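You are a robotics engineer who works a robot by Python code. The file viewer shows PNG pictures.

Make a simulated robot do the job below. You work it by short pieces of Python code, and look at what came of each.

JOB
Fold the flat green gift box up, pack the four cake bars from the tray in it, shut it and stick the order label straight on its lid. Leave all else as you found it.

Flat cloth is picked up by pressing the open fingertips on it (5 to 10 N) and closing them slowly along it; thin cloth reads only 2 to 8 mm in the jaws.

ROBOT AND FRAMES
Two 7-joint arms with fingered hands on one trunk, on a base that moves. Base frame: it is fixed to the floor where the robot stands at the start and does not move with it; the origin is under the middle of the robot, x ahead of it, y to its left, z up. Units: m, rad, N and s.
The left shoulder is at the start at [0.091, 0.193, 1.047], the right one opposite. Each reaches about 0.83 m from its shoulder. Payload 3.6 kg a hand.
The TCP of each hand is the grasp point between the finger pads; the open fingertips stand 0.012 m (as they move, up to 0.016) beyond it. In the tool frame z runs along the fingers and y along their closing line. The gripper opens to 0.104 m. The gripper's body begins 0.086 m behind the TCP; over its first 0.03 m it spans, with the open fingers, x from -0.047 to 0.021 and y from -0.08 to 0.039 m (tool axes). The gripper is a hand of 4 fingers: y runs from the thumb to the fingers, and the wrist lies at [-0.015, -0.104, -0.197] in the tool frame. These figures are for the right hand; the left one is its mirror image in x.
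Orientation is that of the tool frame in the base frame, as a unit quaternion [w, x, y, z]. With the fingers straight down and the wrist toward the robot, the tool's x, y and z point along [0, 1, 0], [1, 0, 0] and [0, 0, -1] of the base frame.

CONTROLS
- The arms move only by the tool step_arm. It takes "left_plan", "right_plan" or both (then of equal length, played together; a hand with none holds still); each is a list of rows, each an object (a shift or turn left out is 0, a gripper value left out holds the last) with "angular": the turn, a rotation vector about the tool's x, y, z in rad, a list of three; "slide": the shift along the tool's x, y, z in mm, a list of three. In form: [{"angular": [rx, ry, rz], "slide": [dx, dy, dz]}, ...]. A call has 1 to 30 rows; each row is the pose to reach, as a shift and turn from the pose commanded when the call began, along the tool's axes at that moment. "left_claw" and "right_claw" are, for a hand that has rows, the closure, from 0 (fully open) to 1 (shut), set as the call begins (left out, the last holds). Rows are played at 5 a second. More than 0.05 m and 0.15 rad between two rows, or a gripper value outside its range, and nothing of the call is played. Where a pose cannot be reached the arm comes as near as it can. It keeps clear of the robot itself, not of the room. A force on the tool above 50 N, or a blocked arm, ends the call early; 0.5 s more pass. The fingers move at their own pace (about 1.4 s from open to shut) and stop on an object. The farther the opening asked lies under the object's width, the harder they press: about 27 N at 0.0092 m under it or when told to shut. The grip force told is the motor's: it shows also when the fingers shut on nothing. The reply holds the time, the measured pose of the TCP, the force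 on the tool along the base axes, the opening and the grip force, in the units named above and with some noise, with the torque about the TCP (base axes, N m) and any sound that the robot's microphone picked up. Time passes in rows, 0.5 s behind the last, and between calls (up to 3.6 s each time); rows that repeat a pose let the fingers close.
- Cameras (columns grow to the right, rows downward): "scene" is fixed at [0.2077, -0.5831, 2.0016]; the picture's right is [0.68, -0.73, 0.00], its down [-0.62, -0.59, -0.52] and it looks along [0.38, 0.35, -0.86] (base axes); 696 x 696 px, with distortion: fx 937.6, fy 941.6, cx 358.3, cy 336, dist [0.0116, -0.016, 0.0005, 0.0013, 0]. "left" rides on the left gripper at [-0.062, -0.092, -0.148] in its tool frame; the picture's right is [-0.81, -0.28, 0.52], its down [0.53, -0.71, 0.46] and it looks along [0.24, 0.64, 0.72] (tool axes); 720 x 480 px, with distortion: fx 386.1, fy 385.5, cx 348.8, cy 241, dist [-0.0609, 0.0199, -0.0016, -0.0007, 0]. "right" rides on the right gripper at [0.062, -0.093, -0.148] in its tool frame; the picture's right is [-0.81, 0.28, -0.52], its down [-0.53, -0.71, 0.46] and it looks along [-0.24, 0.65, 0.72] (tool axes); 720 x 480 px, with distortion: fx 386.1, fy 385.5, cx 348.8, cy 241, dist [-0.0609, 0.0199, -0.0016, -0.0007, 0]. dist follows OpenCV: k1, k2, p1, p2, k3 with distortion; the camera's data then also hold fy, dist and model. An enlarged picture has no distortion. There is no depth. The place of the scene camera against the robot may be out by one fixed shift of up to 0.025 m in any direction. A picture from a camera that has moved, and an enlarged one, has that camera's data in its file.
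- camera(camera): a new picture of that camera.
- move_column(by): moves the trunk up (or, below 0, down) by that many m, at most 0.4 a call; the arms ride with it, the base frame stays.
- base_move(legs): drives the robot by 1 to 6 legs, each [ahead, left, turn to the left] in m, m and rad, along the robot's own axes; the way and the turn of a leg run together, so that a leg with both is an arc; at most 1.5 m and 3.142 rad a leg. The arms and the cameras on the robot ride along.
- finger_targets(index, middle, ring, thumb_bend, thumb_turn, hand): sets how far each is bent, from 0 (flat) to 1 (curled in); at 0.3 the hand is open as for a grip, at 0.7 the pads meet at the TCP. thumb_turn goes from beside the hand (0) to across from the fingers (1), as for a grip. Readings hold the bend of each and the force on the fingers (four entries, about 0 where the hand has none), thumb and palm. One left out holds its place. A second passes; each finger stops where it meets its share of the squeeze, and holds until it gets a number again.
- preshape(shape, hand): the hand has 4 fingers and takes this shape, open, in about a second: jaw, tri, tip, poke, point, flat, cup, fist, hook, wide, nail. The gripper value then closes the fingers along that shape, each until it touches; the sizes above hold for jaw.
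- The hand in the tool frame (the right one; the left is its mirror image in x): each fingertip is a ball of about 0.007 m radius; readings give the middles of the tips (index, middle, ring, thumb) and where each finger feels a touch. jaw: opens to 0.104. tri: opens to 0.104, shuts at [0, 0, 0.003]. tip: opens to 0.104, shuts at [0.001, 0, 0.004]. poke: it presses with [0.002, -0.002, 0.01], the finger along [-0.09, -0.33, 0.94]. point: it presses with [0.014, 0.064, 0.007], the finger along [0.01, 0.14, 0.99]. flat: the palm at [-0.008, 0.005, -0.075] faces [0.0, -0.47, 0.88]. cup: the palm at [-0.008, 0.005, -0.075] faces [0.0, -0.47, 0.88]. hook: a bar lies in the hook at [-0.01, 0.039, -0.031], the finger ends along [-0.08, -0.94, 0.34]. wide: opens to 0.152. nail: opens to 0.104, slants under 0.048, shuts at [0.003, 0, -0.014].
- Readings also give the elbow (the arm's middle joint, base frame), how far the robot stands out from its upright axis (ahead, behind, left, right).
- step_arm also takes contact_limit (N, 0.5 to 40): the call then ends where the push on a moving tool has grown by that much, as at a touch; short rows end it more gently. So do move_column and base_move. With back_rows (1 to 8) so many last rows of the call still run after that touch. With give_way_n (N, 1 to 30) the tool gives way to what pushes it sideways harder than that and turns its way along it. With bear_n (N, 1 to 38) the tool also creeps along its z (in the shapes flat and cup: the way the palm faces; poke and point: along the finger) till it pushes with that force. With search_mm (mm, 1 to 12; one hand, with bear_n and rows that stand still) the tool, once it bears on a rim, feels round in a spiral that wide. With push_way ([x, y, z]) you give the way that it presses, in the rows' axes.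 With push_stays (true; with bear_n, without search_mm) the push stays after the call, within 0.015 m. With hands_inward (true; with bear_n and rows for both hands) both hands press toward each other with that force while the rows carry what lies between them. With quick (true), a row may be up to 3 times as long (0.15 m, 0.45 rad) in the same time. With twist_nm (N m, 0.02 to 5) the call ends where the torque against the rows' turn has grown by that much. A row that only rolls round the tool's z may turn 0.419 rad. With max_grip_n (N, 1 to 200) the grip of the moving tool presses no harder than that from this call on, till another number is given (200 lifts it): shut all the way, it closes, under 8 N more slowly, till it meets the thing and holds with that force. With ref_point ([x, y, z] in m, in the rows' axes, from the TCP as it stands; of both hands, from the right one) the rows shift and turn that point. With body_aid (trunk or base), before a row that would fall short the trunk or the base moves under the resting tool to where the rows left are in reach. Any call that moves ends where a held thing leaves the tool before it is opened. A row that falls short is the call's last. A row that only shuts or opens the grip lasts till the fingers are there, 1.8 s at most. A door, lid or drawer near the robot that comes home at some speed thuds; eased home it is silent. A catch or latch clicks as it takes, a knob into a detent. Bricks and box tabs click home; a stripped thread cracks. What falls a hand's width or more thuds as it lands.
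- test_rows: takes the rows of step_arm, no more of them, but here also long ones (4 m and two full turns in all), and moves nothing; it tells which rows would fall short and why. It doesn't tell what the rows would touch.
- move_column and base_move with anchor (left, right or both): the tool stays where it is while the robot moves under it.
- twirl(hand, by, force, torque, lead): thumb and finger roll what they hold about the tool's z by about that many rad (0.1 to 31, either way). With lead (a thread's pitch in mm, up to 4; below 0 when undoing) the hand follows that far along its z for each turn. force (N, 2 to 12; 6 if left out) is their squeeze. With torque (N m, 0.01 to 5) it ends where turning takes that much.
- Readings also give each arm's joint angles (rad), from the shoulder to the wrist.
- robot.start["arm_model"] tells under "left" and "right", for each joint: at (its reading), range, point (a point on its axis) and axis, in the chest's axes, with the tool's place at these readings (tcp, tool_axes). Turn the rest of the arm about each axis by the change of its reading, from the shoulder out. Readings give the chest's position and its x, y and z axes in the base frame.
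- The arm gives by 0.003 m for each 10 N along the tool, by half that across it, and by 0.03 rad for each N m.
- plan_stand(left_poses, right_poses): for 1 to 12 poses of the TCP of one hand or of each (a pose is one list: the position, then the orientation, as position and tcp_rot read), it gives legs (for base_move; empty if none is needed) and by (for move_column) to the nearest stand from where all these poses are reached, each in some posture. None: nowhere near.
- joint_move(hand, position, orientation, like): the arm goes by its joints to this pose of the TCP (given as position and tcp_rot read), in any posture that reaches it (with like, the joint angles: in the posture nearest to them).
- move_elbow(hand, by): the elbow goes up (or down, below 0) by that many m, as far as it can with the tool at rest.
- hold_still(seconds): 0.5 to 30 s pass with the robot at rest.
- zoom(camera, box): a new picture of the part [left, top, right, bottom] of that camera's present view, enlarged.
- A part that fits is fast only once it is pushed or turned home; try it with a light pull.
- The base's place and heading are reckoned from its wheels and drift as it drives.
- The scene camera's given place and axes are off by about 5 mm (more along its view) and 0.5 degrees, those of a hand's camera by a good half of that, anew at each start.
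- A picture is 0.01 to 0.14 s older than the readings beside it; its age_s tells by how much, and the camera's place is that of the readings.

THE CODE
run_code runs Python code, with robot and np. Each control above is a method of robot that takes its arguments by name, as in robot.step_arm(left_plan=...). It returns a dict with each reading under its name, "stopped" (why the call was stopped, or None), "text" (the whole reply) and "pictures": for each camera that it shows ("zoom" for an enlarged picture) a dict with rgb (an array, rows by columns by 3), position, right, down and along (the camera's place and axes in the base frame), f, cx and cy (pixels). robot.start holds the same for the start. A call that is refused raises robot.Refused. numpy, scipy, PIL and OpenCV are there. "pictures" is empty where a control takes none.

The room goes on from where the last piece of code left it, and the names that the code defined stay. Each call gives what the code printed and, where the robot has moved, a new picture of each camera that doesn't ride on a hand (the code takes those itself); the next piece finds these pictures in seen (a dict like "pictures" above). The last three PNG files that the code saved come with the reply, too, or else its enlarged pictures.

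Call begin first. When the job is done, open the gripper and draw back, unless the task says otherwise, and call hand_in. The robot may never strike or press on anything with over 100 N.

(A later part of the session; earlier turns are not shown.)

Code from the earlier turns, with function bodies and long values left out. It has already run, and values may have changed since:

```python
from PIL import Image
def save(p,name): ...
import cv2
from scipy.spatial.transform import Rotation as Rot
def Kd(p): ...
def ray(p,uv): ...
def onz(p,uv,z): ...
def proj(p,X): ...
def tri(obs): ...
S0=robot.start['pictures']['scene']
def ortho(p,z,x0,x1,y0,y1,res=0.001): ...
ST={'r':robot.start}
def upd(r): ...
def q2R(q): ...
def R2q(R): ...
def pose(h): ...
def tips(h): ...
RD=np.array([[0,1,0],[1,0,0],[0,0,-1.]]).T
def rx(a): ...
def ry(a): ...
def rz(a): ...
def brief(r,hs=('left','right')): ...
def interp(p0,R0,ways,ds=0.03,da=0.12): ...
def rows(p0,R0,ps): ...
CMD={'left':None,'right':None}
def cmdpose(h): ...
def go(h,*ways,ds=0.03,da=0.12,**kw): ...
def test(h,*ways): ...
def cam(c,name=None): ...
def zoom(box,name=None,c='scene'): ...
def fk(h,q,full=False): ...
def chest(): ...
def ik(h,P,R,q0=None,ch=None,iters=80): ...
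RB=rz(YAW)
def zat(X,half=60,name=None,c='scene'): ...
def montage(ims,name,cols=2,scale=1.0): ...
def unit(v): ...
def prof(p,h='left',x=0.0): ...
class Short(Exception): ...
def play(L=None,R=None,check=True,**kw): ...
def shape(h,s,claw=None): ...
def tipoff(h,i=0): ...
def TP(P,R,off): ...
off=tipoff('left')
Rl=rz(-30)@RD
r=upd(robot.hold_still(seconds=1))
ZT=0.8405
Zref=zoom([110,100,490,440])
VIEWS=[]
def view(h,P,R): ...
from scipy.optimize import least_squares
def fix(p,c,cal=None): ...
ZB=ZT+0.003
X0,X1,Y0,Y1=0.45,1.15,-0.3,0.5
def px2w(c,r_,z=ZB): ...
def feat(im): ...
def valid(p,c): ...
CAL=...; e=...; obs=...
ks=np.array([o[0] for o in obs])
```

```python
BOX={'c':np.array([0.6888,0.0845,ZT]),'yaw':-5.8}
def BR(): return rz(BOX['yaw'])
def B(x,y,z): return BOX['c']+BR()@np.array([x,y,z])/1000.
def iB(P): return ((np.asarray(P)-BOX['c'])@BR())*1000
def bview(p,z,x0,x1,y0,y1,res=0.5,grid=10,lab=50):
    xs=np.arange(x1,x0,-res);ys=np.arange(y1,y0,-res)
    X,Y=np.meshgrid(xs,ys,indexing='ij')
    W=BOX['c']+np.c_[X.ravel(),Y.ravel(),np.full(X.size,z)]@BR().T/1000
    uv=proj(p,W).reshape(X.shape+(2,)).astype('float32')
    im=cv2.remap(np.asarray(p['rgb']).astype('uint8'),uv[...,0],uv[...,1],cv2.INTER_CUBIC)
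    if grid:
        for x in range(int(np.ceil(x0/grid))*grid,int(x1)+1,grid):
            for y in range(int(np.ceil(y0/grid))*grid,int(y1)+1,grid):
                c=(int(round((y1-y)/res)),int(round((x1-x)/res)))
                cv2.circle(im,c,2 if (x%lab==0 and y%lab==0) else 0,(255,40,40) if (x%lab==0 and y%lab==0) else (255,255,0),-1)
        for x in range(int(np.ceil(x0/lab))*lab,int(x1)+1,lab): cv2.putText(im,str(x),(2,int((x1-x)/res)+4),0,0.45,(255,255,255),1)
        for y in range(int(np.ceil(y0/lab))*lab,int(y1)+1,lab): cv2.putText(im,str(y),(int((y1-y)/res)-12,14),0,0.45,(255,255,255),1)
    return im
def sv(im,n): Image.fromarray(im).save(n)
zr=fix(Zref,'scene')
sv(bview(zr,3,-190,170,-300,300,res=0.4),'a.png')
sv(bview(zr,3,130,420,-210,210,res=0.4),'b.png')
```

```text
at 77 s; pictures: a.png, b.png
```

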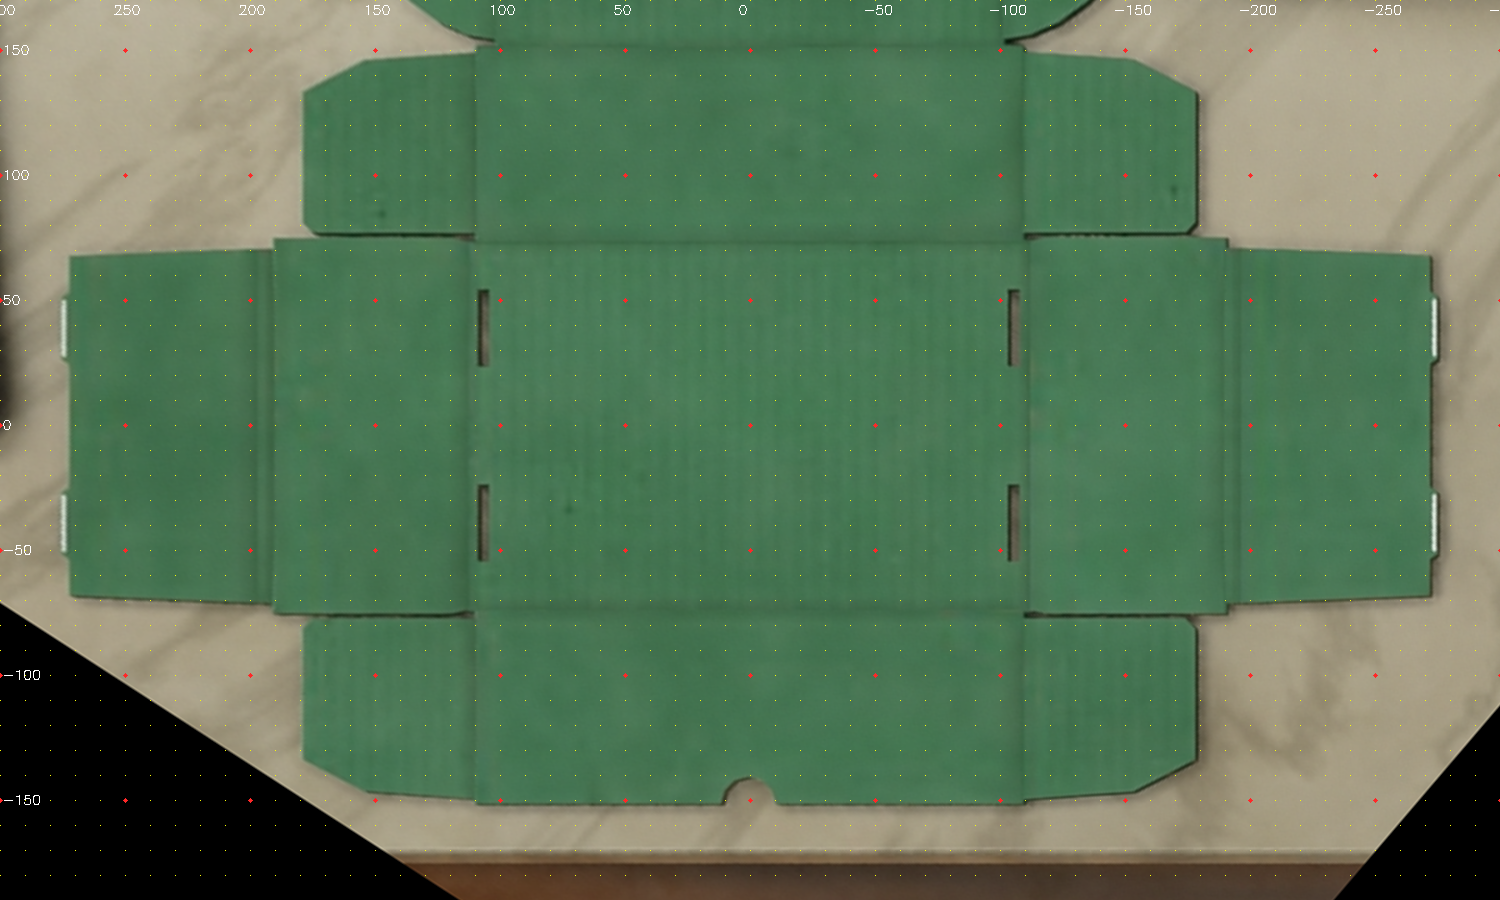

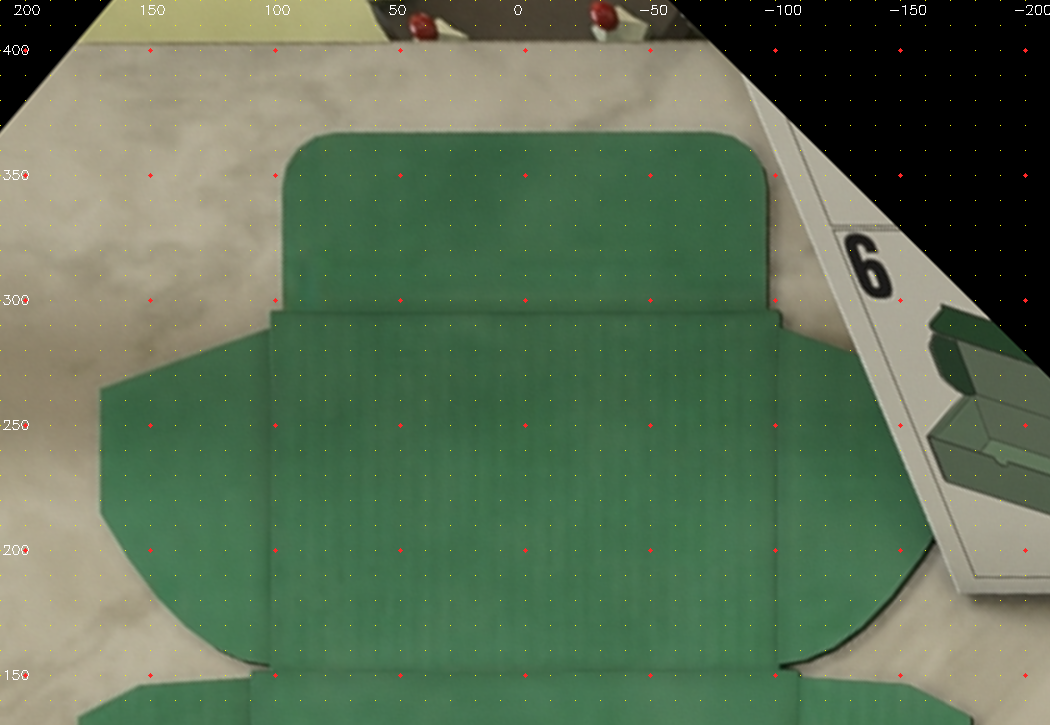

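```python
go('right',([0.47,-0.42,1.08],rz(40)@RD),quiet=True)
S1=fix(S0,'scene')
def zat(X,half=60,name=None,c='scene'):
    p=fix(cam(c),c) if c!='scene' else S1
    u,v=proj(p,X)[0];W,H=(696,696) if c=='scene' else (720,480)
    hx=half;hy=half if c=='scene' else half*2/3
    u=np.clip(u,hx,W-hx);v=np.clip(v,hy,H-hy)
    return fix(zoom([u-hx,v-hy,u+hx,v+hy],name,c),c)
P=np.array([0.76,0.02,1.02])
xv=unit(P-np.array(S1['position']))
d=unit(np.array([0.7,-0.7,0.0])-xv*np.dot(xv,[0.7,-0.7,0]));e=np.cross(xv,d)
a=np.radians(37);zv=np.cos(a)*d+np.sin(a)*e;yv=np.cross(zv,xv)
Rp=np.c_[xv,yv,zv];print(ik('left',P,Rp))
go('left',([0.76,0.15,1.05],rz(-40)@RD),(P,Rp))
def prof(p,h='left',x=0.0,res=0.0005):
    P,R=pose(h)
    ys=np.arange(-0.2,0.13,res);zs=np.arange(-0.28,0.04,res)
    Zz,Y=np.meshgrid(zs,ys,indexing='ij')
    X=P+np.c_[np.full(Y.size,x),Y.ravel(),Zz.ravel()]@R.T
    uv=proj(p,X).reshape(Y.shape+(2,)).astype('float32')
    im=cv2.remap(np.asarray(p['rgb']).astype('uint8'),uv[...,0],uv[...,1],cv2.INTER_CUBIC)
    for t in ST['r'][h+'_fingertips']:
        cv2.circle(im,(int((t[1]+0.2)/res),int((t[2]+0.28)/res)),int(0.007/res),(255,0,0),1)
    for y in range(-200,130,10):
        for z in range(-280,40,10):
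            big=y%50==0 and z%50==0
            cv2.circle(im,(int((y+200)/res/1000),int((z+280)/res/1000)),2 if big else 0,(255,0,0) if big else (255,255,0),-1)
    for y in range(-150,130,50): cv2.putText(im,str(y),(int((y+200)/res/1000)-12,12),0,0.45,(255,255,255),1)
    for z in range(-250,40,50): cv2.putText(im,str(z),(2,int((z+280)/res/1000)+4),0,0.45,(255,255,255),1)
    return im
ims=[]
for s in('jaw','point','poke','flat'):
    shape('left',s);r=upd(robot.hold_still(seconds=1.5));print(r['left_fingertips'],r['left_bend'])
    ims.append(prof(zat(P+Rp@[0,-0.04,-0.11],140),x=-0.008))
montage(ims,'m.png',2)
```

```text
(array([ 1.026 ,  0.5416, -0.7037,  2.0112,  0.2809, -0.4881,  1.3639]), np.float64(9.071663822464172e-08), 0.5020330760545657)
L p [0.759  0.0212 1.0186] F [-0.1, -0.5, -1.0] T [-0.06, -0.02, 0.01] open 0.0962 ff [0.0, 0.0, 0.0, 0.0, 0.1, 0.0]
t 83.3 stopped None {"left joints allow a turn about the tool's z of": [5.411, -2.443]}
left jaw [[-0.006, 0.0545, 0.0049], [0.0112, 0.0509, 0.0036], [0.0277, 0.0505, 0.0017], [-0.0016, -0.0564, 0.0022]] [0.34, 0.36, 0.37, 0.13, 0.98]
[[-0.0051, 0.0573, 0.0035], [0.0111, 0.0588, 0.0035], [0.026, 0.0587, 0.0008], [-0.0001, -0.059, 0.0017]] [0.31, 0.3, 0.3, 0.3, 0.97]
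left point [[-0.0139, 0.0669, -0.0016], [0.0103, -0.0076, -0.0547], [0.0248, -0.0101, -0.0589], [-0.0194, 0.0329, -0.0269]] [0.25, 0.98, 0.98, 0.98, 0.59]
[[-0.0134, 0.0633, 0.0], [0.0097, -0.0065, -0.0576], [0.0244, -0.0101, -0.0622], [-0.0171, 0.0305, -0.027]] [0.29, 1.0, 1.0, 0.99, 0.88]
left poke [[-0.0018, 0.0036, 0.0036], [0.009, -0.0031, -0.042], [0.0255, -0.007, -0.0533], [-0.0107, 0.0004, -0.0395]] [0.7, 0.9, 0.93, 1.0, 0.94]
[[-0.0019, 0.0001, 0.0025], [0.0091, -0.0039, -0.0476], [0.0249, -0.0076, -0.056], [-0.0067, -0.0026, -0.0405]] [0.71, 0.93, 0.95, 1.0, 1.0]
left flat [[-0.01, 0.0932, -0.0194], [0.0105, 0.0994, -0.0129], [0.0329, 0.0924, -0.0186], [-0.0441, 0.0545, -0.0473]] [0.03, 0.05, 0.05, 0.34, 0.12]
[[-0.0113, 0.0961, -0.025], [0.0105, 0.1059, -0.0192], [0.0335, 0.0981, -0.0234], [-0.0399, 0.0561, -0.0474]] [0.01, 0.0, 0.0, 0.7, 0.0]
at 94 s; pictures: scene, m.png
```

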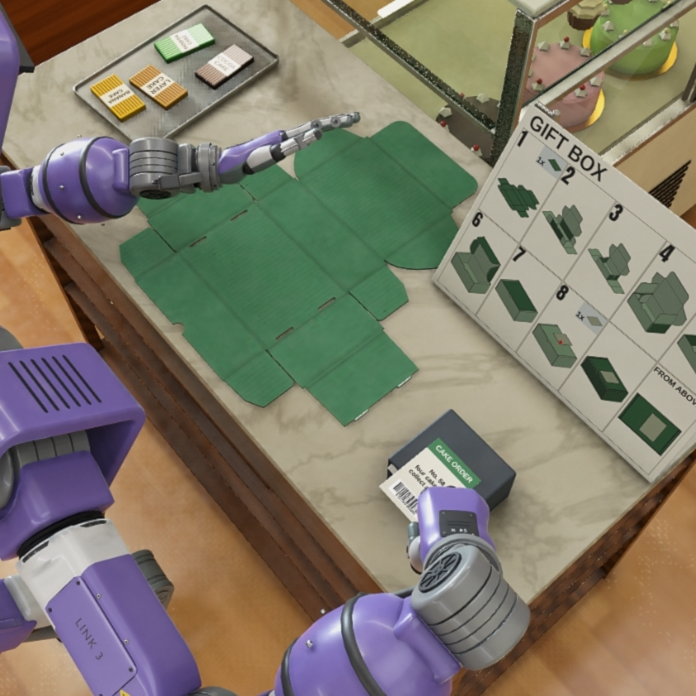

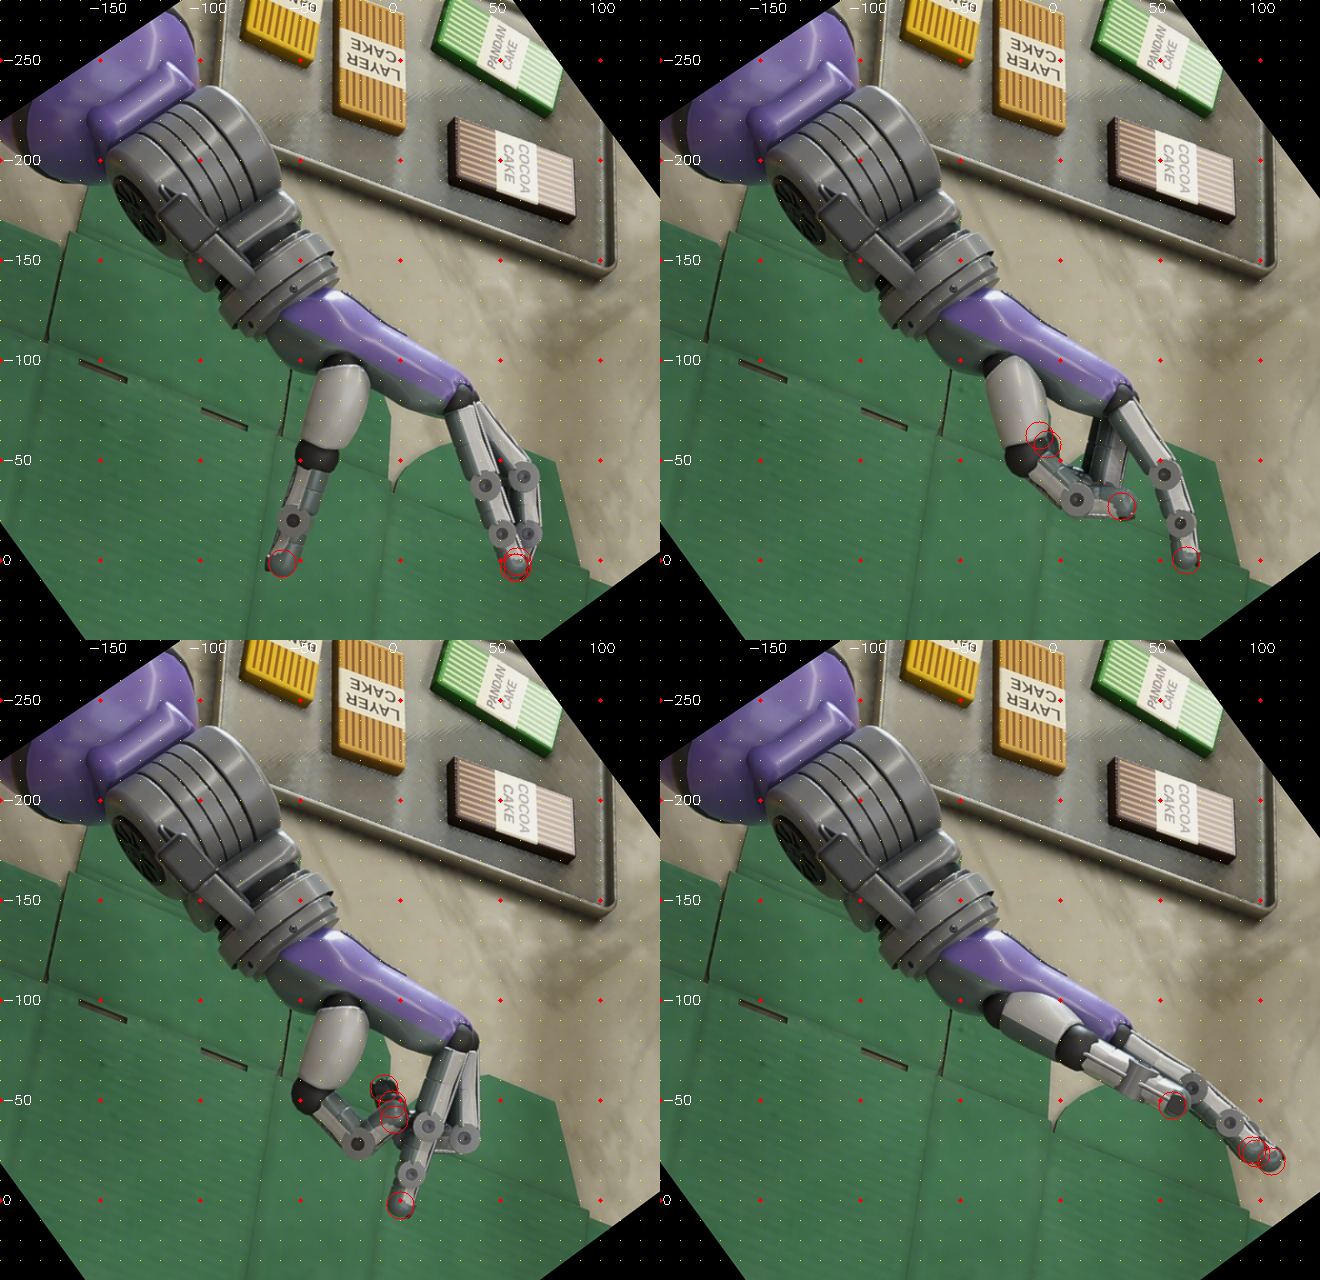

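```python
def HR(yaw=0,pitch=0,roll=0):
    # tool rotation: fingers down, turned by yaw about z (box frame); pitch>0 lifts the tips forward; roll about the heading
    return BR()@rz(yaw)@rx(roll)@ry(-pitch)@RD
def tb(h): return np.round(iB(tips(h)),1)
def settle(s=1.0): return upd(robot.hold_still(seconds=s))
def fine(h,P,R,n=2,tol=0.0008):
    for i in range(n):
        p,Rm=pose(h)
        if np.linalg.norm(p-P)<tol and Rot.from_matrix(Rm.T@R).magnitude()<0.012: break
        CMD[h]=None;play(**{h[0].upper():[(np.array(P),R)]*2},quiet=True,check=False)
shape('left','jaw')
Rl=HR(-60)
go('left',(B(30,30,150),HR(-50)),(B(15,20,30),Rl))
fine('left',B(15,20,30),Rl);print(tb('left'))
r=go('left',(B(15,20,5),Rl),ds=0.002,contact_limit=2.5);print(tb('left'),r.get('left_touch'),iB(pose('left')[0]))
r=play(L=[cmdpose('left')]*8,bear_n=6,push_stays=True);print(tb('left'),r.get('left_touch'),iB(pose('left')[0]));print(r['text'])
```

```text
left jaw [[-0.0069, 0.061, 0.0019], [0.0108, 0.0602, 0.0042], [0.0275, 0.0665, -0.0015], [-0.0075, -0.0549, 0.0028]] [0.28, 0.29, 0.25, 0.33, 0.91]
L p [0.7074 0.1009 0.869 ] F [0.3, -0.4, -0.6] T [0.0, 0.02, -0.01] open 0.0952 ff [0.0, 0.0, 0.1, 0.1, 0.1, 0.0]
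t 99.8 stopped None {"left joints allow a turn about the tool's z of": [2.967, -2.793]}
[[ 40.2 -34.6  25.9]
 [ 55.5 -25.6  25. ]
 [ 71.5 -18.9  29.2]
 [-13.   70.1  27.8]]
  off left [-0.0025  0.0016  0.0089] ang 0.3
L p [0.7032 0.1045 0.8544] F [0.2, 0.3, -0.6] T [-0.03, -0.03, 0.0] open 0.0952 ff [0.1, 0.6, 0.1, 0.1, 0.0, 0.0]
t 105.2 stopped stopped in row 11 (left hand): the force on the tool changed by as much as was asked; the commanded pose now lies on the row's line, as far along as the tool got {'left_touch': [None, [0.0102, 0.0618, 0.0112], None, None], "left joints allow a turn about the tool's z of": [2.967, -2.793], 'stopped in row 11 (left hand)': "the force on the tool changed by as much as was asked; the commanded pose now lies on the row's line, as far along as the tool got"}
[[ 35.9 -32.7  10.9]
 [ 51.3 -23.7   9.9]
 [ 67.3 -17.   13.9]
 [-17.2  72.   13.2]] [None, [0.0102, 0.0618, 0.0112], None, None] [12.3052 21.3528 13.9   ]
L p [0.7028 0.1037 0.8536] F [-1.9, 2.7, 6.4] T [-0.31, -0.22, -0.07] open 0.0952 ff [0.0, 6.7, 0.0, 0.0, 0.0, 0.1]
t 107.7 stopped None {'left_mean force': [-1.29, 0.97, 5.29], 'left_still pressing with': 6, 'left_touch': [None, [0.0099, 0.0615, 0.0119], None, None], 'right_mean force': [-0.08, -0.12, -0.11], "left joints allow a turn about the tool's z of": [2.967, -2.793]}
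[[ 35.5 -33.6  10.8]
 [ 50.9 -24.6   9.9]
 [ 66.9 -17.9  13.9]
 [-17.4  71.2  11.7]] [None, [0.0099, 0.0615, 0.0119], None, None] [11.988  20.5165 13.1   ]
time: 107.7
left_position: [0.7028, 0.1037, 0.8536]
left_tcp_rot: [0.007, 0.978, 0.209, 0.0]
left_wrist_force: [-1.9, 2.7, 6.4]
left_mean force: [-1.29, 0.97, 5.29]
left_still pressing with: 6
left_ft_torque: [-0.31, -0.22, -0.07]
left_opening: 0.0952
left_gripper_force: 0.0
left_shape: jaw
left_bend: [0.3, 0.3, 0.3, 0.35, 0.97]
left_finger forces: [0.0, 6.7, 0.0, 0.0, 0.0, 0.1]
left_fingertips: [[-0.0066, 0.0586, 0.0031], [0.0112, 0.0585, 0.004], [0.0284, 0.0607, -0.0001], [-0.0002, -0.0586, 0.0006]]
left_touch: [-, [0.0099, 0.0615, 0.0119], -, -]
left_joint angles: [1.658, 0.761, -1.424, 1.845, 1.234, -0.859, 0.038]
left_elbow: [0.5385, 0.4623, 1.0749]
right_position: [0.4728, -0.4224, 1.0815]
right_tcp_rot: [-0.002, 0.422, 0.907, -0.002]
right_wrist_force: [-0.3, -0.3, -0.4]
right_mean force: [-0.08, -0.12, -0.11]
right_ft_torque: [0.03, 0.02, -0.01]
right_opening: 0.0
right_gripper_force: 0.1
right_shape: fist
right_bend: [1.0, 1.0, 1.0, 0.86, 0.85]
right_finger forces: [0.0, 0.0, 0.0, 0.1, 0.0, 0.0]
right_fingertips: [[0.0061, -0.0053, -0.0586], [-0.0097, -0.008, -0.0568], [-0.025, -0.0092, -0.0635], [0.0201, 0.0173, -0.02]]
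right_joint angles: [-0.206, 1.297, 1.323, 1.642, 1.925, -1.784, -0.81]
right_elbow: [0.1861, -0.3928, 1.1199]
left joints allow a turn about the tool's z of: [2.967, -2.793]
trunk travel left (down, up): [-0.4, 0.136]
robot x, y, heading: [0.2013, 0.1081, -0.103]
stands out: [0.567, 0.26, 0.455, 0.654]
chest position: [0.2531, 0.1043, 1.1767]
chest axes: [[0.8761, -0.0943, -0.4727], [0.107, 0.9943, -0.0002], [0.47, -0.0504, 0.8812]]
at 108 s; pictures: scene
```

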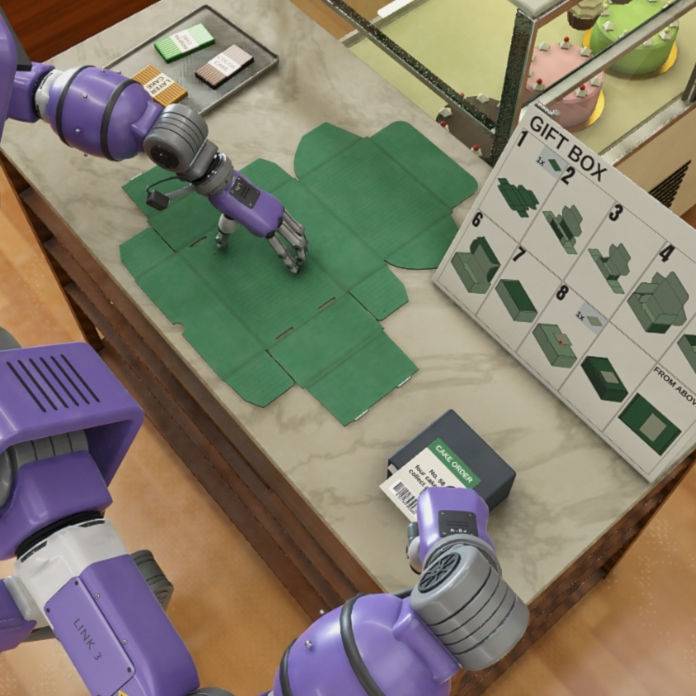

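```python
p,R=pose('left');Rl=HR(-60,2.0)
r=play(L=[(p+[0,0,0.001],Rl)]*10,bear_n=8,push_stays=True);print(tb('left'),r.get('left_touch'))
shape('right','nail',0.6);r=settle(1.5);print(r['right_fingertips'],r['right_bend'],r['right_opening'])
r=upd(robot.finger_targets(index=1.0,hand='right'));r=settle(1.5);print(r['right_fingertips'],r['right_bend'])
print(r.get('left_still pressing with'),r['left_finger forces'])
Rr=HR(25);off=tipoff('right',3)
print(ik('right',*TP(B(-165,-50,9),Rr,off)))
go('right',(B(-130,-300,150),HR(35)),TP(B(-166,-50,40),Rr,off))
print(tb('right'))
cam('right','right.png');
```

```text
L p [0.7045 0.1029 0.853 ] F [-1.8, 2.8, 6.3] T [-0.07, -0.04, 0.01] open 0.0939 ff [0.0, 4.0, 0.0, 0.0, 3.0, 0.0]
t 112.9 stopped None {'left_mean force': [-0.68, 1.73, 7.21], 'left_still pressing with': 8, 'left_touch': [None, [0.0097, 0.0616, 0.011], None, [-0.0029, -0.0623, 0.0075]], 'right_mean force': [0.03, 0.01, -0.06], "left joints allow a turn about the tool's z of": [2.967, -2.793]}
[[ 37.5 -34.1  10.9]
 [ 53.3 -26.7  10.1]
 [ 68.8 -18.3  14.3]
 [-14.6  69.7  10.3]] [None, [0.0097, 0.0616, 0.011], None, [-0.0029, -0.0623, 0.0075]]
right nail [[0.0015, 0.0278, -0.0138], [-0.0089, -0.0042, -0.0463], [-0.0245, -0.0076, -0.0552], [0.0014, -0.0291, -0.015]] [0.63, 0.93, 0.95, 0.42, 1.0]
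[[0.0015, 0.0278, -0.0138], [-0.0089, -0.0042, -0.0463], [-0.0245, -0.0076, -0.0552], [0.0014, -0.0291, -0.015]] [0.63, 0.93, 0.95, 0.42, 1.0] 0.042
[[0.0047, -0.0045, -0.0582], [-0.0089, -0.0042, -0.0463], [-0.0245, -0.0076, -0.0552], [0.0014, -0.0291, -0.015]] [1.0, 0.93, 0.95, 0.42, 1.0]
8 [0.0, 4.1, 0.0, 0.0, 4.6, 0.0]
(array([-1.1319,  2.5456,  1.032 ,  2.4469,  0.4068, -1.2529,  1.7145]), np.float64(0.013939368554874907), 0.020000000000000018)
Traceback (most recent call last):
  File "code20", line 8, in <module>
    go('right',(B(-130,-300,150),HR(35)),TP(B(-166,-50,40),Rr,off))
    ~~^^^^^^^^^^^^^^^^^^^^^^^^^^^^^^^^^^^^^^^^^^^^^^^^^^^^^^^^^^^^^
  File "code6", line 62, in go
    return play(**{h[0].upper():ps},**kw)
  File "code13", line 10, in play
    if 'every row is in reach' not in t: raise Short(t)
                                         ^^^^^^^^^^^^^^
Short: right hand would fall short: row 11, 12, 13, 14, 15, 16, 17, 18, 19 (row 11: joint 4 at its end (1 is at the shoulder); short by 0.025 m and 0.017 rad; another posture of the arm reaches the last pose; with body_aid the robot looks for a place from which the rows are in reach)
right fingertips at the last pose, as now bent (base frame): [[0.54, 0.064, 0.922], [0.545, 0.051, 0.911], [0.548, 0.035, 0.919], [0.518, 0.052, 0.879]]
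at 123 s; pictures: scene
```

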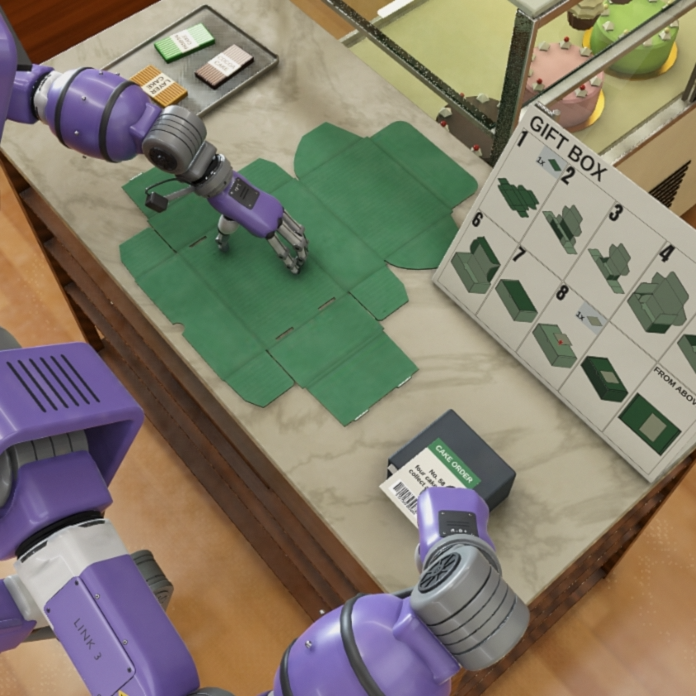

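```python
r=upd(robot.move_column(by=0.09,anchor='left'));CMD['left']=CMD['right']=None;brief(r);print(chest()[0],tb('left'))
print(ik('right',*TP(B(-165,-50,9),Rr,off)))
go('right',(B(-130,-300,150),HR(35)),TP(B(-166,-50,40),Rr,off))
print(tb('right'))
cam('right','right.png');
```

```text
L p [0.7047 0.1033 0.8524] F [-0.3, 0.7, 10.1] T [-0.04, -0.06, 0.0] open 0.0927 ff [0.0, 5.3, 0.1, 0.0, 4.5, 0.0]
R p [ 0.4702 -0.422   1.1692] F [-0.5, 0.0, -0.5] T [-0.02, 0.0, 0.0] open 0.0343 ff [0.0, 0.1, 0.1, 0.0, 0.1, 0.0]
t 126.9 stopped None {'left_still pressing with': 8, 'left_touch': [None, [0.0098, 0.0615, 0.0103], None, [-0.0023, -0.0633, 0.0085]]}
[0.2209 0.1087 1.2729] [[ 37.7 -33.7  10.3]
 [ 53.  -25.4   9.6]
 [ 69.  -17.9  13.6]
 [-14.2  69.6   8.8]]
(array([ 0.3647,  0.3777, -0.7791,  2.1157,  0.0469, -1.293 ,  0.4578]), np.float64(1.2607820820775035e-07), 0.39761549135474095)
R p [0.5489 0.0583 0.8654] F [-0.2, 0.5, 0.2] T [-0.03, 0.0, -0.04] open 0.0343 ff [0.0, 0.0, 0.1, 0.0, 0.0, 0.1]
t 132.1 stopped None {'left_still pressing with': 8, 'left_touch': [None, [0.0087, 0.0623, 0.0113], None, [-0.003, -0.0614, 0.0074]], "right joints allow a turn about the tool's z of": [0.698, -3.491]}
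[[-142.3  -37.6   83.1]
 [-136.4  -49.8   71.2]
 [-132.8  -65.4   80.2]
 [-163.4  -51.2   40.1]]
at 133 s; pictures: scene, right.png
```

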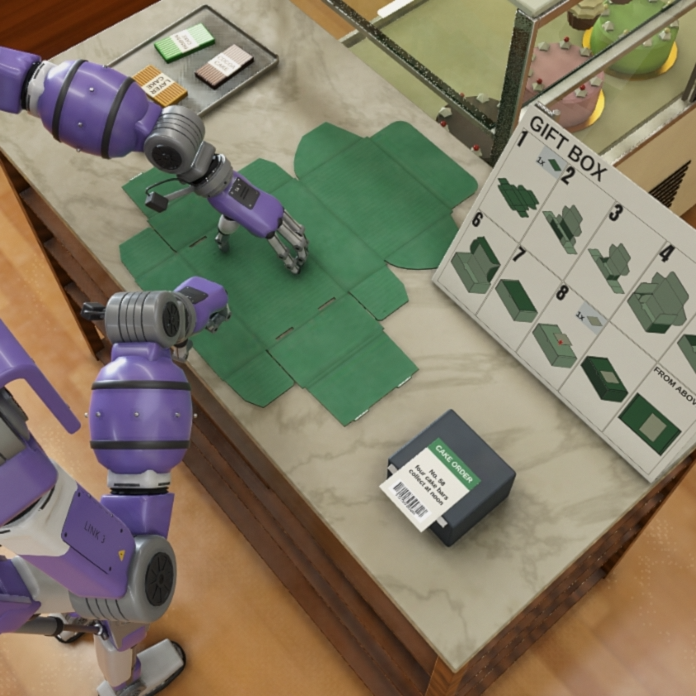

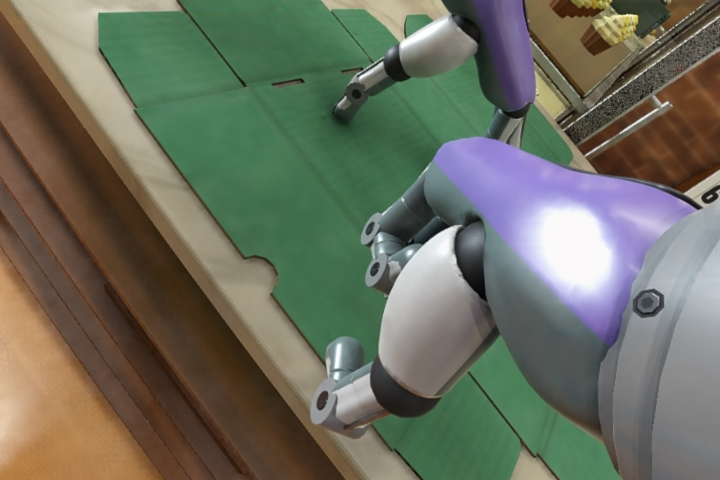

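```python
def st(h,r=None):
    r=r or ST['r'];p,R=pose(h);t=r.get(h+'_touch')
    tt=[None if x is None else np.round(iB(p+R@np.array(x)),1).tolist() for x in t] if t else None
    print(h,'tcp',np.round(iB(p),1),'tips',tb(h).tolist(),'touch',tt,'F',np.round(np.array(r.get(h+'_mean force',r[h+'_wrist_force']))@BR(),1),'ff',r[h+'_finger forces'])
def brief(r,hs=('left','right')):
    for h in hs: st(h,r)
    ex={k:v for k,v in r.items() if k not in robot.start and k not in('text','pictures') and 'joints allow' not in k and not k.endswith('_touch') and 'mean force' not in k and not k.startswith('stopped in')}
    print('   t',r['time'],'stopped:',r['stopped'] and r['stopped'][:110],ex if ex else '')
go('right',TP(B(-164,-50,18),Rr,off));fine('right',*TP(B(-164,-50,18),Rr,off))
r=go('right',TP(B(-164,-50,3),Rr,off),ds=0.0015,contact_limit=2)
r=play(R=[cmdpose('right')]*6,bear_n=2)
zat(tips('right')[3],70,'a.png','right')
p,R=pose('right')
r=play(R=[(p+BR()@[0.001*i,0,0],R) for i in range(1,9)]+[(p+BR()@[0.008,0,0],R)]*2,bear_n=2)
zat(tips('right')[3],70,'b.png','right');
```

```text
right tcp [-136.6  -38.7    2.8] tips [[-142.7, -36.6, 61.0], [-136.6, -48.7, 49.1], [-133.1, -64.4, 57.9], [-163.5, -49.9, 17.7]] touch None F [ 0.1  0.  -0.3] ff [0.0, 0.1, 0.0, 0.0, 0.0, 0.1]
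   t 135.7 stopped: None {'left_still pressing with': 8}
  off right [-0.0009  0.0017  0.0045] ang 0.3
right tcp [-138.1  -37.4   -7.5] tips [[-144.2, -35.3, 50.7], [-138.2, -47.4, 38.8], [-134.6, -63.0, 47.6], [-165.1, -48.5, 7.4]] touch None F [-0.5 -0.2  0.6] ff [0.0, 0.0, 0.0, 0.0, 0.0, 0.0]
   t 138.6 stopped: stopped in row 9 (right hand): the force on the tool changed by as much as was asked; the commanded pose now l {'left_still pressing with': 8}
right tcp [-138.1  -37.4   -7.9] tips [[-144.4, -35.1, 50.3], [-138.4, -47.3, 38.4], [-134.9, -62.9, 47.2], [-163.8, -48.2, 7.7]] touch [None, None, None, [-162.7, -49.0, -0.9]] F [-0.1 -0.1  2.5] ff [0.0, 0.0, 0.0, 0.0, 2.5, 0.1]
   t 140.6 stopped: None {'left_still pressing with': 8}
right tcp [-130.7  -37.5   -6.4] tips [[-136.8, -35.2, 51.8], [-130.8, -47.4, 39.9], [-127.3, -63.0, 48.8], [-158.5, -48.4, 7.7]] touch [None, None, None, [-152.9, -50.4, 0.5]] F [-2.6 -0.8  1.9] ff [0.0, 0.1, 0.0, 0.0, 3.0, 0.0]
   t 144.9 stopped: None {'left_still pressing with': 8}
at 146 s; pictures: scene, a.png, b.png
```

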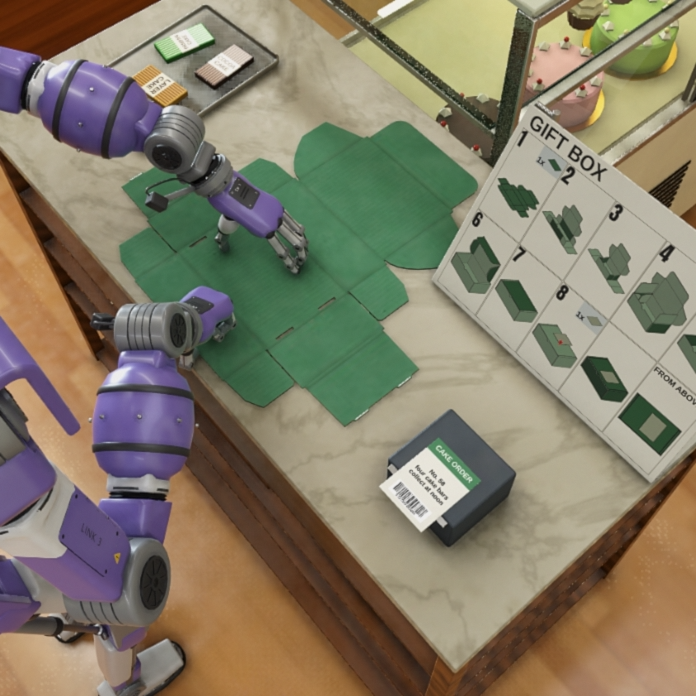

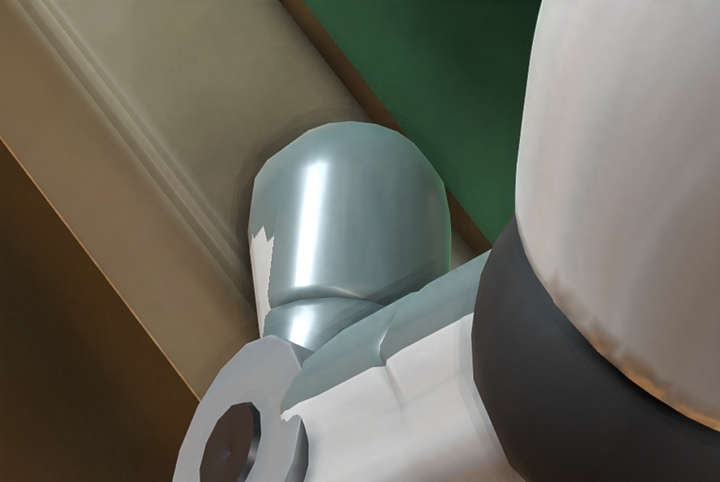

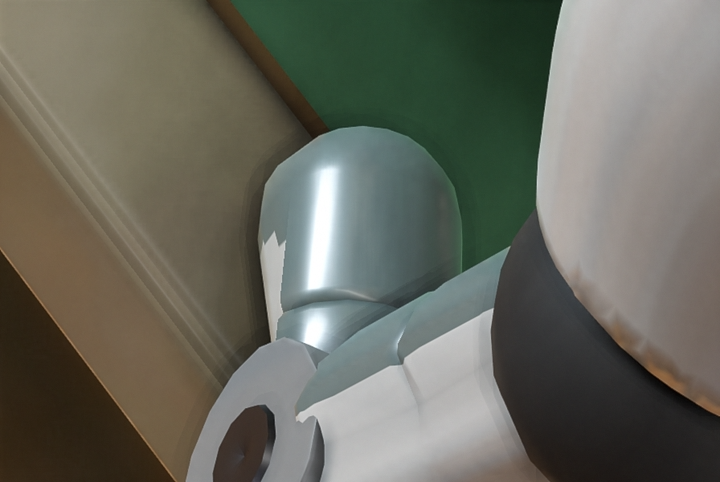

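```python
p,R=pose('right')
r=play(R=[(p+BR()@[0.0002*i+(0.0015*i)**2/0.156,0,0.0015*i],R) for i in range(1,9)]+[(p+BR()@[0.0016+0.00092,0,0.012],R)]*2)
zat(tips('right')[3],120,'b.png','right');cam('left','left.png');
```

```text
right tcp [-125.2  -36.2    4.3] tips [[-131.5, -34.0, 62.5], [-125.4, -46.2, 50.6], [-122.0, -61.8, 59.4], [-150.9, -46.7, 19.2]] touch None F [-0.2 -0.2 -0.3] ff [0.1, 0.0, 0.1, 0.0, 0.0, 0.0]
   t 150.6 stopped: None {'left_still pressing with': 8}
at 153 s; pictures: scene, b.png, left.png
```

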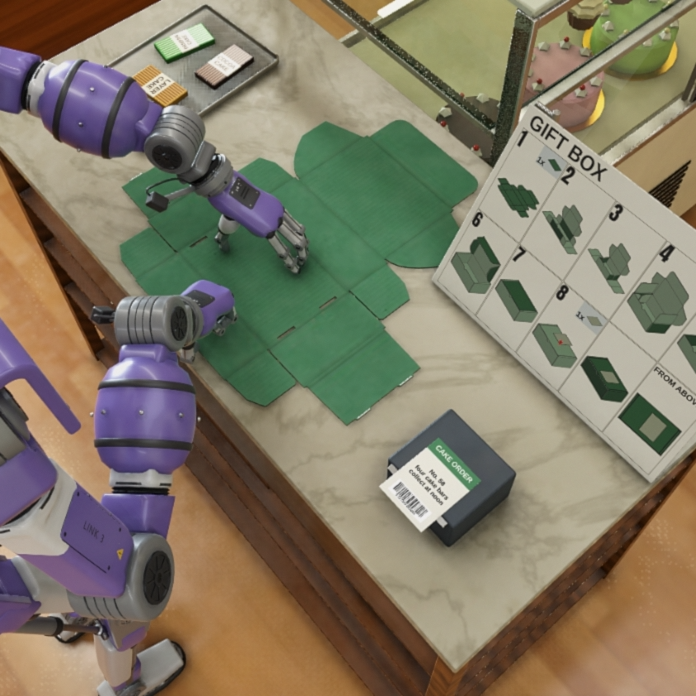

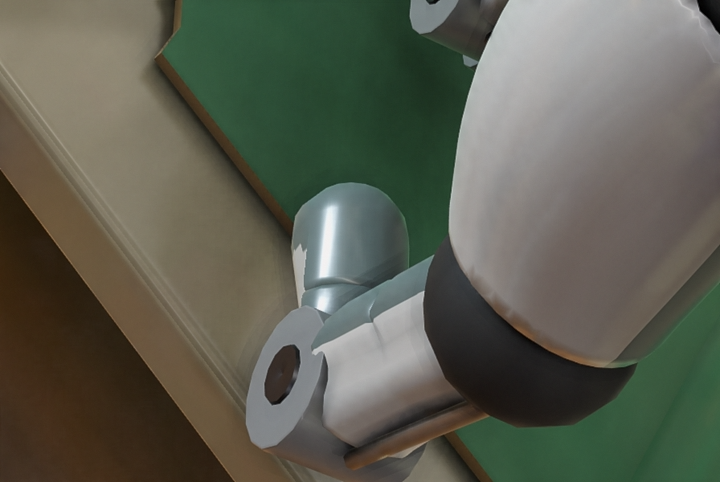

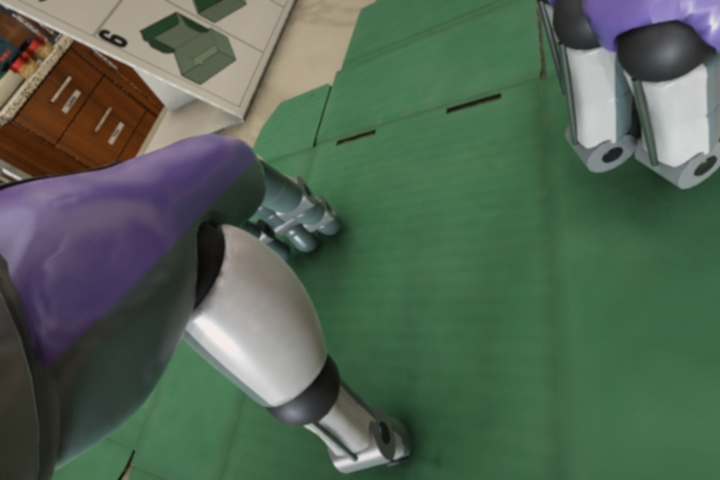

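```python
go('right',(B(-140,-100,100),HR(30)),(B(-150,-400,200),HR(40)),quiet=True)
TAB={'c':BOX['c'].copy(),'yaw':BOX['yaw']}
TH=2.5
def rot_about(p,a,ang):
    R=Rot.from_rotvec(unit(a)*np.radians(ang)).as_matrix();T=np.eye(4);T[:3,:3]=R;T[:3,3]=np.array(p)-R@np.array(p);return T
def panels(A):
    g=lambda k:A.get(k,0);zc=TH/2;out={}
    def add(n,T,pts): out[n]=(np.c_[np.array(pts,float),np.full(len(pts),zc),np.ones(len(pts))]@T.T)[:,:3]
    I=np.eye(4);add('base',I,[(-73.5,-112),(73.5,-112),(73.5,112),(-73.5,112)])
    TF=rot_about((-73.5,0,zc),(0,1,0),g('F'));add('F',TF,[(-73.5,-109.5),(-151.5,-109.5),(-151.5,-10),(-142,0),(-151.5,10),(-151.5,109.5),(-73.5,109.5)])
    TK=rot_about((73.5,0,zc),(0,-1,0),g('K'));add('K',TK,[(73.5,-109.5),(152,-109.5),(152,109.5),(73.5,109.5)])
    TL=TK@rot_about((152,0,zc),(0,-1,0),g('Lid'));add('Lid',TL,[(152,-102),(295,-102),(295,102),(152,102)])
    add('T',TL@rot_about((295,0,zc),(0,-1,0),g('T')),[(295,-97),(347,-97),(361,-91),(367,-77),(367,77),(361,91),(347,97),(295,97)])
    for s,n in((1,'l'),(-1,'r')):
        ear=[(76.5,109.5),(76.5,174),(80.5,178.5),(133,178.5),(146,154),(149,109.5)]
        add('EF'+n,TF@rot_about((0,s*109.5,zc),(s,0,0),g('EF'+n)),[(-x,s*y) for x,y in ear])
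        add('EK'+n,TK@rot_about((0,s*109.5,zc),(s,0,0),g('EK'+n)),[(x,s*y) for x,y in ear])
        TO=rot_about((0,s*112,zc),(s,0,0),g('O'+n));add('O'+n,TO,[(-75,s*112),(-75,s*190.5),(75,s*190.5),(75,s*112)])
        TS=TO@rot_about((0,s*190.5,zc),(s,0,0),g('S'+n));add('S'+n,TS,[(-70.5,s*190.5),(-70.5,s*196.5),(70.5,s*196.5),(70.5,s*190.5)])
        add('I'+n,TS@rot_about((0,s*196.5,zc),(s,0,0),g('I'+n)),[(-70.5,s*196.5),(-68,s*272),(68,s*272),(70.5,s*196.5)])
        add('D'+n,TL@rot_about((0,s*102,zc),(s,0,0),g('D'+n)),[(154,s*102),(156,s*115),(168,s*135),(188,s*153),(215,s*170),(265,s*170),(289,s*102)])
        for sx in(1,-1): out['slot%s%d'%(n,sx)]=np.array([(sx*24,s*104.5,TH),(sx*54,s*104.5,TH),(sx*54,s*108.5,TH),(sx*24,s*108.5,TH)])
    return out
ANG={}
def over(p,A=None,only=None,col=(255,60,60)):
    im=np.ascontiguousarray(np.asarray(p['rgb']).astype('uint8')).copy()
    for n,pts in panels(ANG if A is None else A).items():
        if only and n not in only: continue
        W=BOX['c']+pts@BR().T/1000
        W=np.concatenate([np.linspace(W[i],W[(i+1)%len(W)],8) for i in range(len(W))])
        ok=(W-p['position'])@p['along']>0.25*np.linalg.norm(W-p['position'],axis=1)+0.0
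        if ok.sum()<2: continue
        uv=proj(p,W)
        for i in range(len(W)-1):
            if ok[i] and ok[i+1] and np.abs(uv[i:i+2]).max()<3000: cv2.line(im,tuple((uv[i]*8).astype(int)),tuple((uv[i+1]*8).astype(int)),col,1,cv2.LINE_AA,3)
    return im
p,R=pose('left')
r=play(L=[(p+BR()@[-0.003*i,0,0],R) for i in range(1,16)]+[(p+BR()@[-0.045,0,0],R)]*2,bear_n=7,push_stays=True)
z=zat(B(0,0,0),170);sv(bview(z,2.5,-220,170,-300,300,res=0.5),'a.png')
```

```text
left tcp [-29.3  20.5  11.8] tips [[-5.7, -33.5, 10.2], [10.1, -25.0, 9.5], [25.6, -17.8, 13.5], [-58.3, 68.7, 10.0]] touch [None, [9.8, -29.3, 2.6], None, [-63.8, 70.8, 2.2]] F [2.5 0.  7.4] ff [0.0, 2.5, 0.1, 0.0, 3.5, 0.1]
   t 162.8 stopped: None {'left_still pressing with': 7}
at 164 s; pictures: scene, a.png
```

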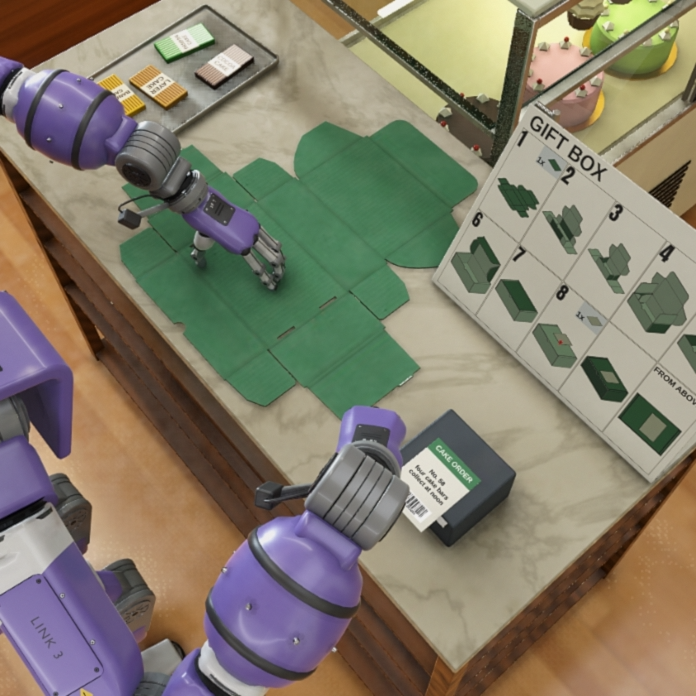

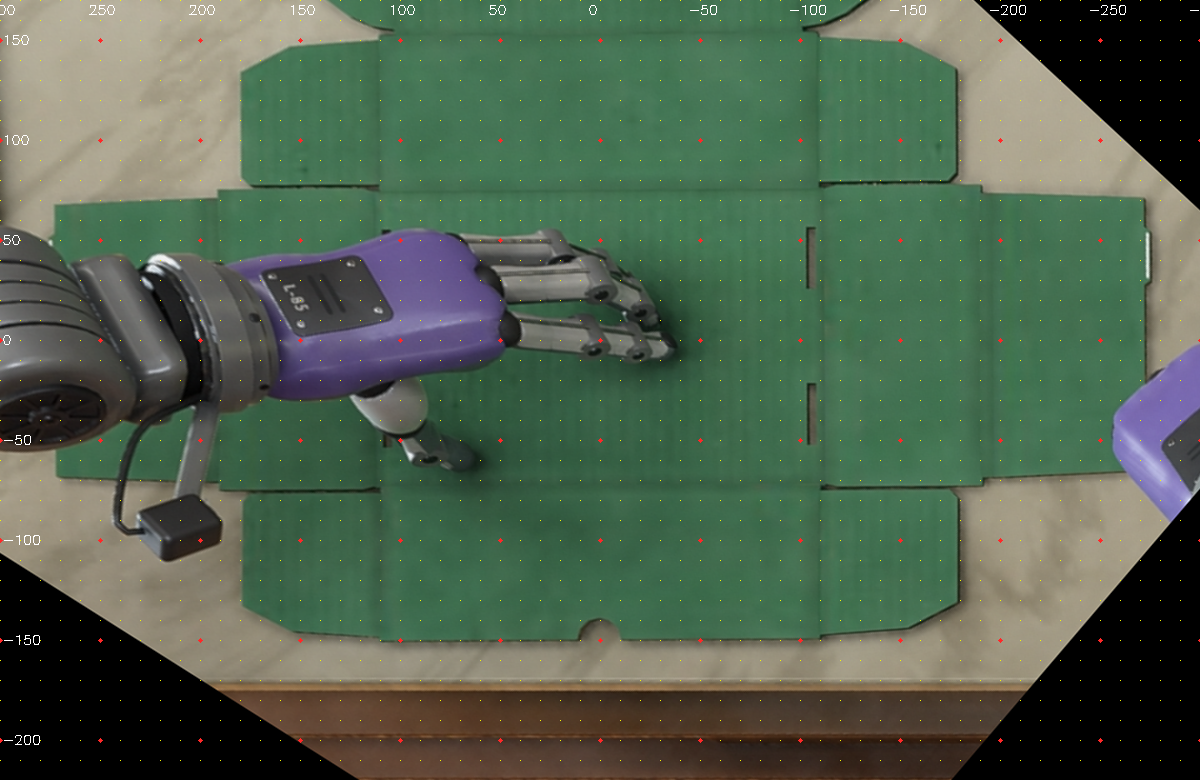

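```python
Rl=HR(-70,0)
go('left',(B(-29,20,50),HR(-60)),(B(20,0,45),Rl),quiet=True)
shape('left','wide');r=settle(1.5);print(r['left_fingertips'],r['left_bend']);st('left')
```

```text
left wide [[-0.0068, 0.0822, -0.0139], [0.0108, 0.0823, -0.0119], [0.0285, 0.0818, -0.0146], [-0.0004, -0.0834, -0.014]] [0.15, 0.17, 0.14, 0.0, 1.0]
[[-0.0068, 0.0822, -0.0139], [0.0106, 0.0825, -0.0125], [0.0273, 0.0832, -0.0166], [0.0007, -0.0835, -0.0149]] [0.15, 0.16, 0.13, 0.0, 1.0]
left tcp [19.4  2.1 42.8] tips [[41.2, -77.5, 56.5], [57.7, -71.8, 55.1], [73.6, -66.7, 59.1], [-8.5, 80.7, 57.9]] touch None F [0.  0.4 0.1] ff [0.0, 0.1, 0.0, 0.1, 0.0, 0.0]
at 170 s; pictures: scene
```

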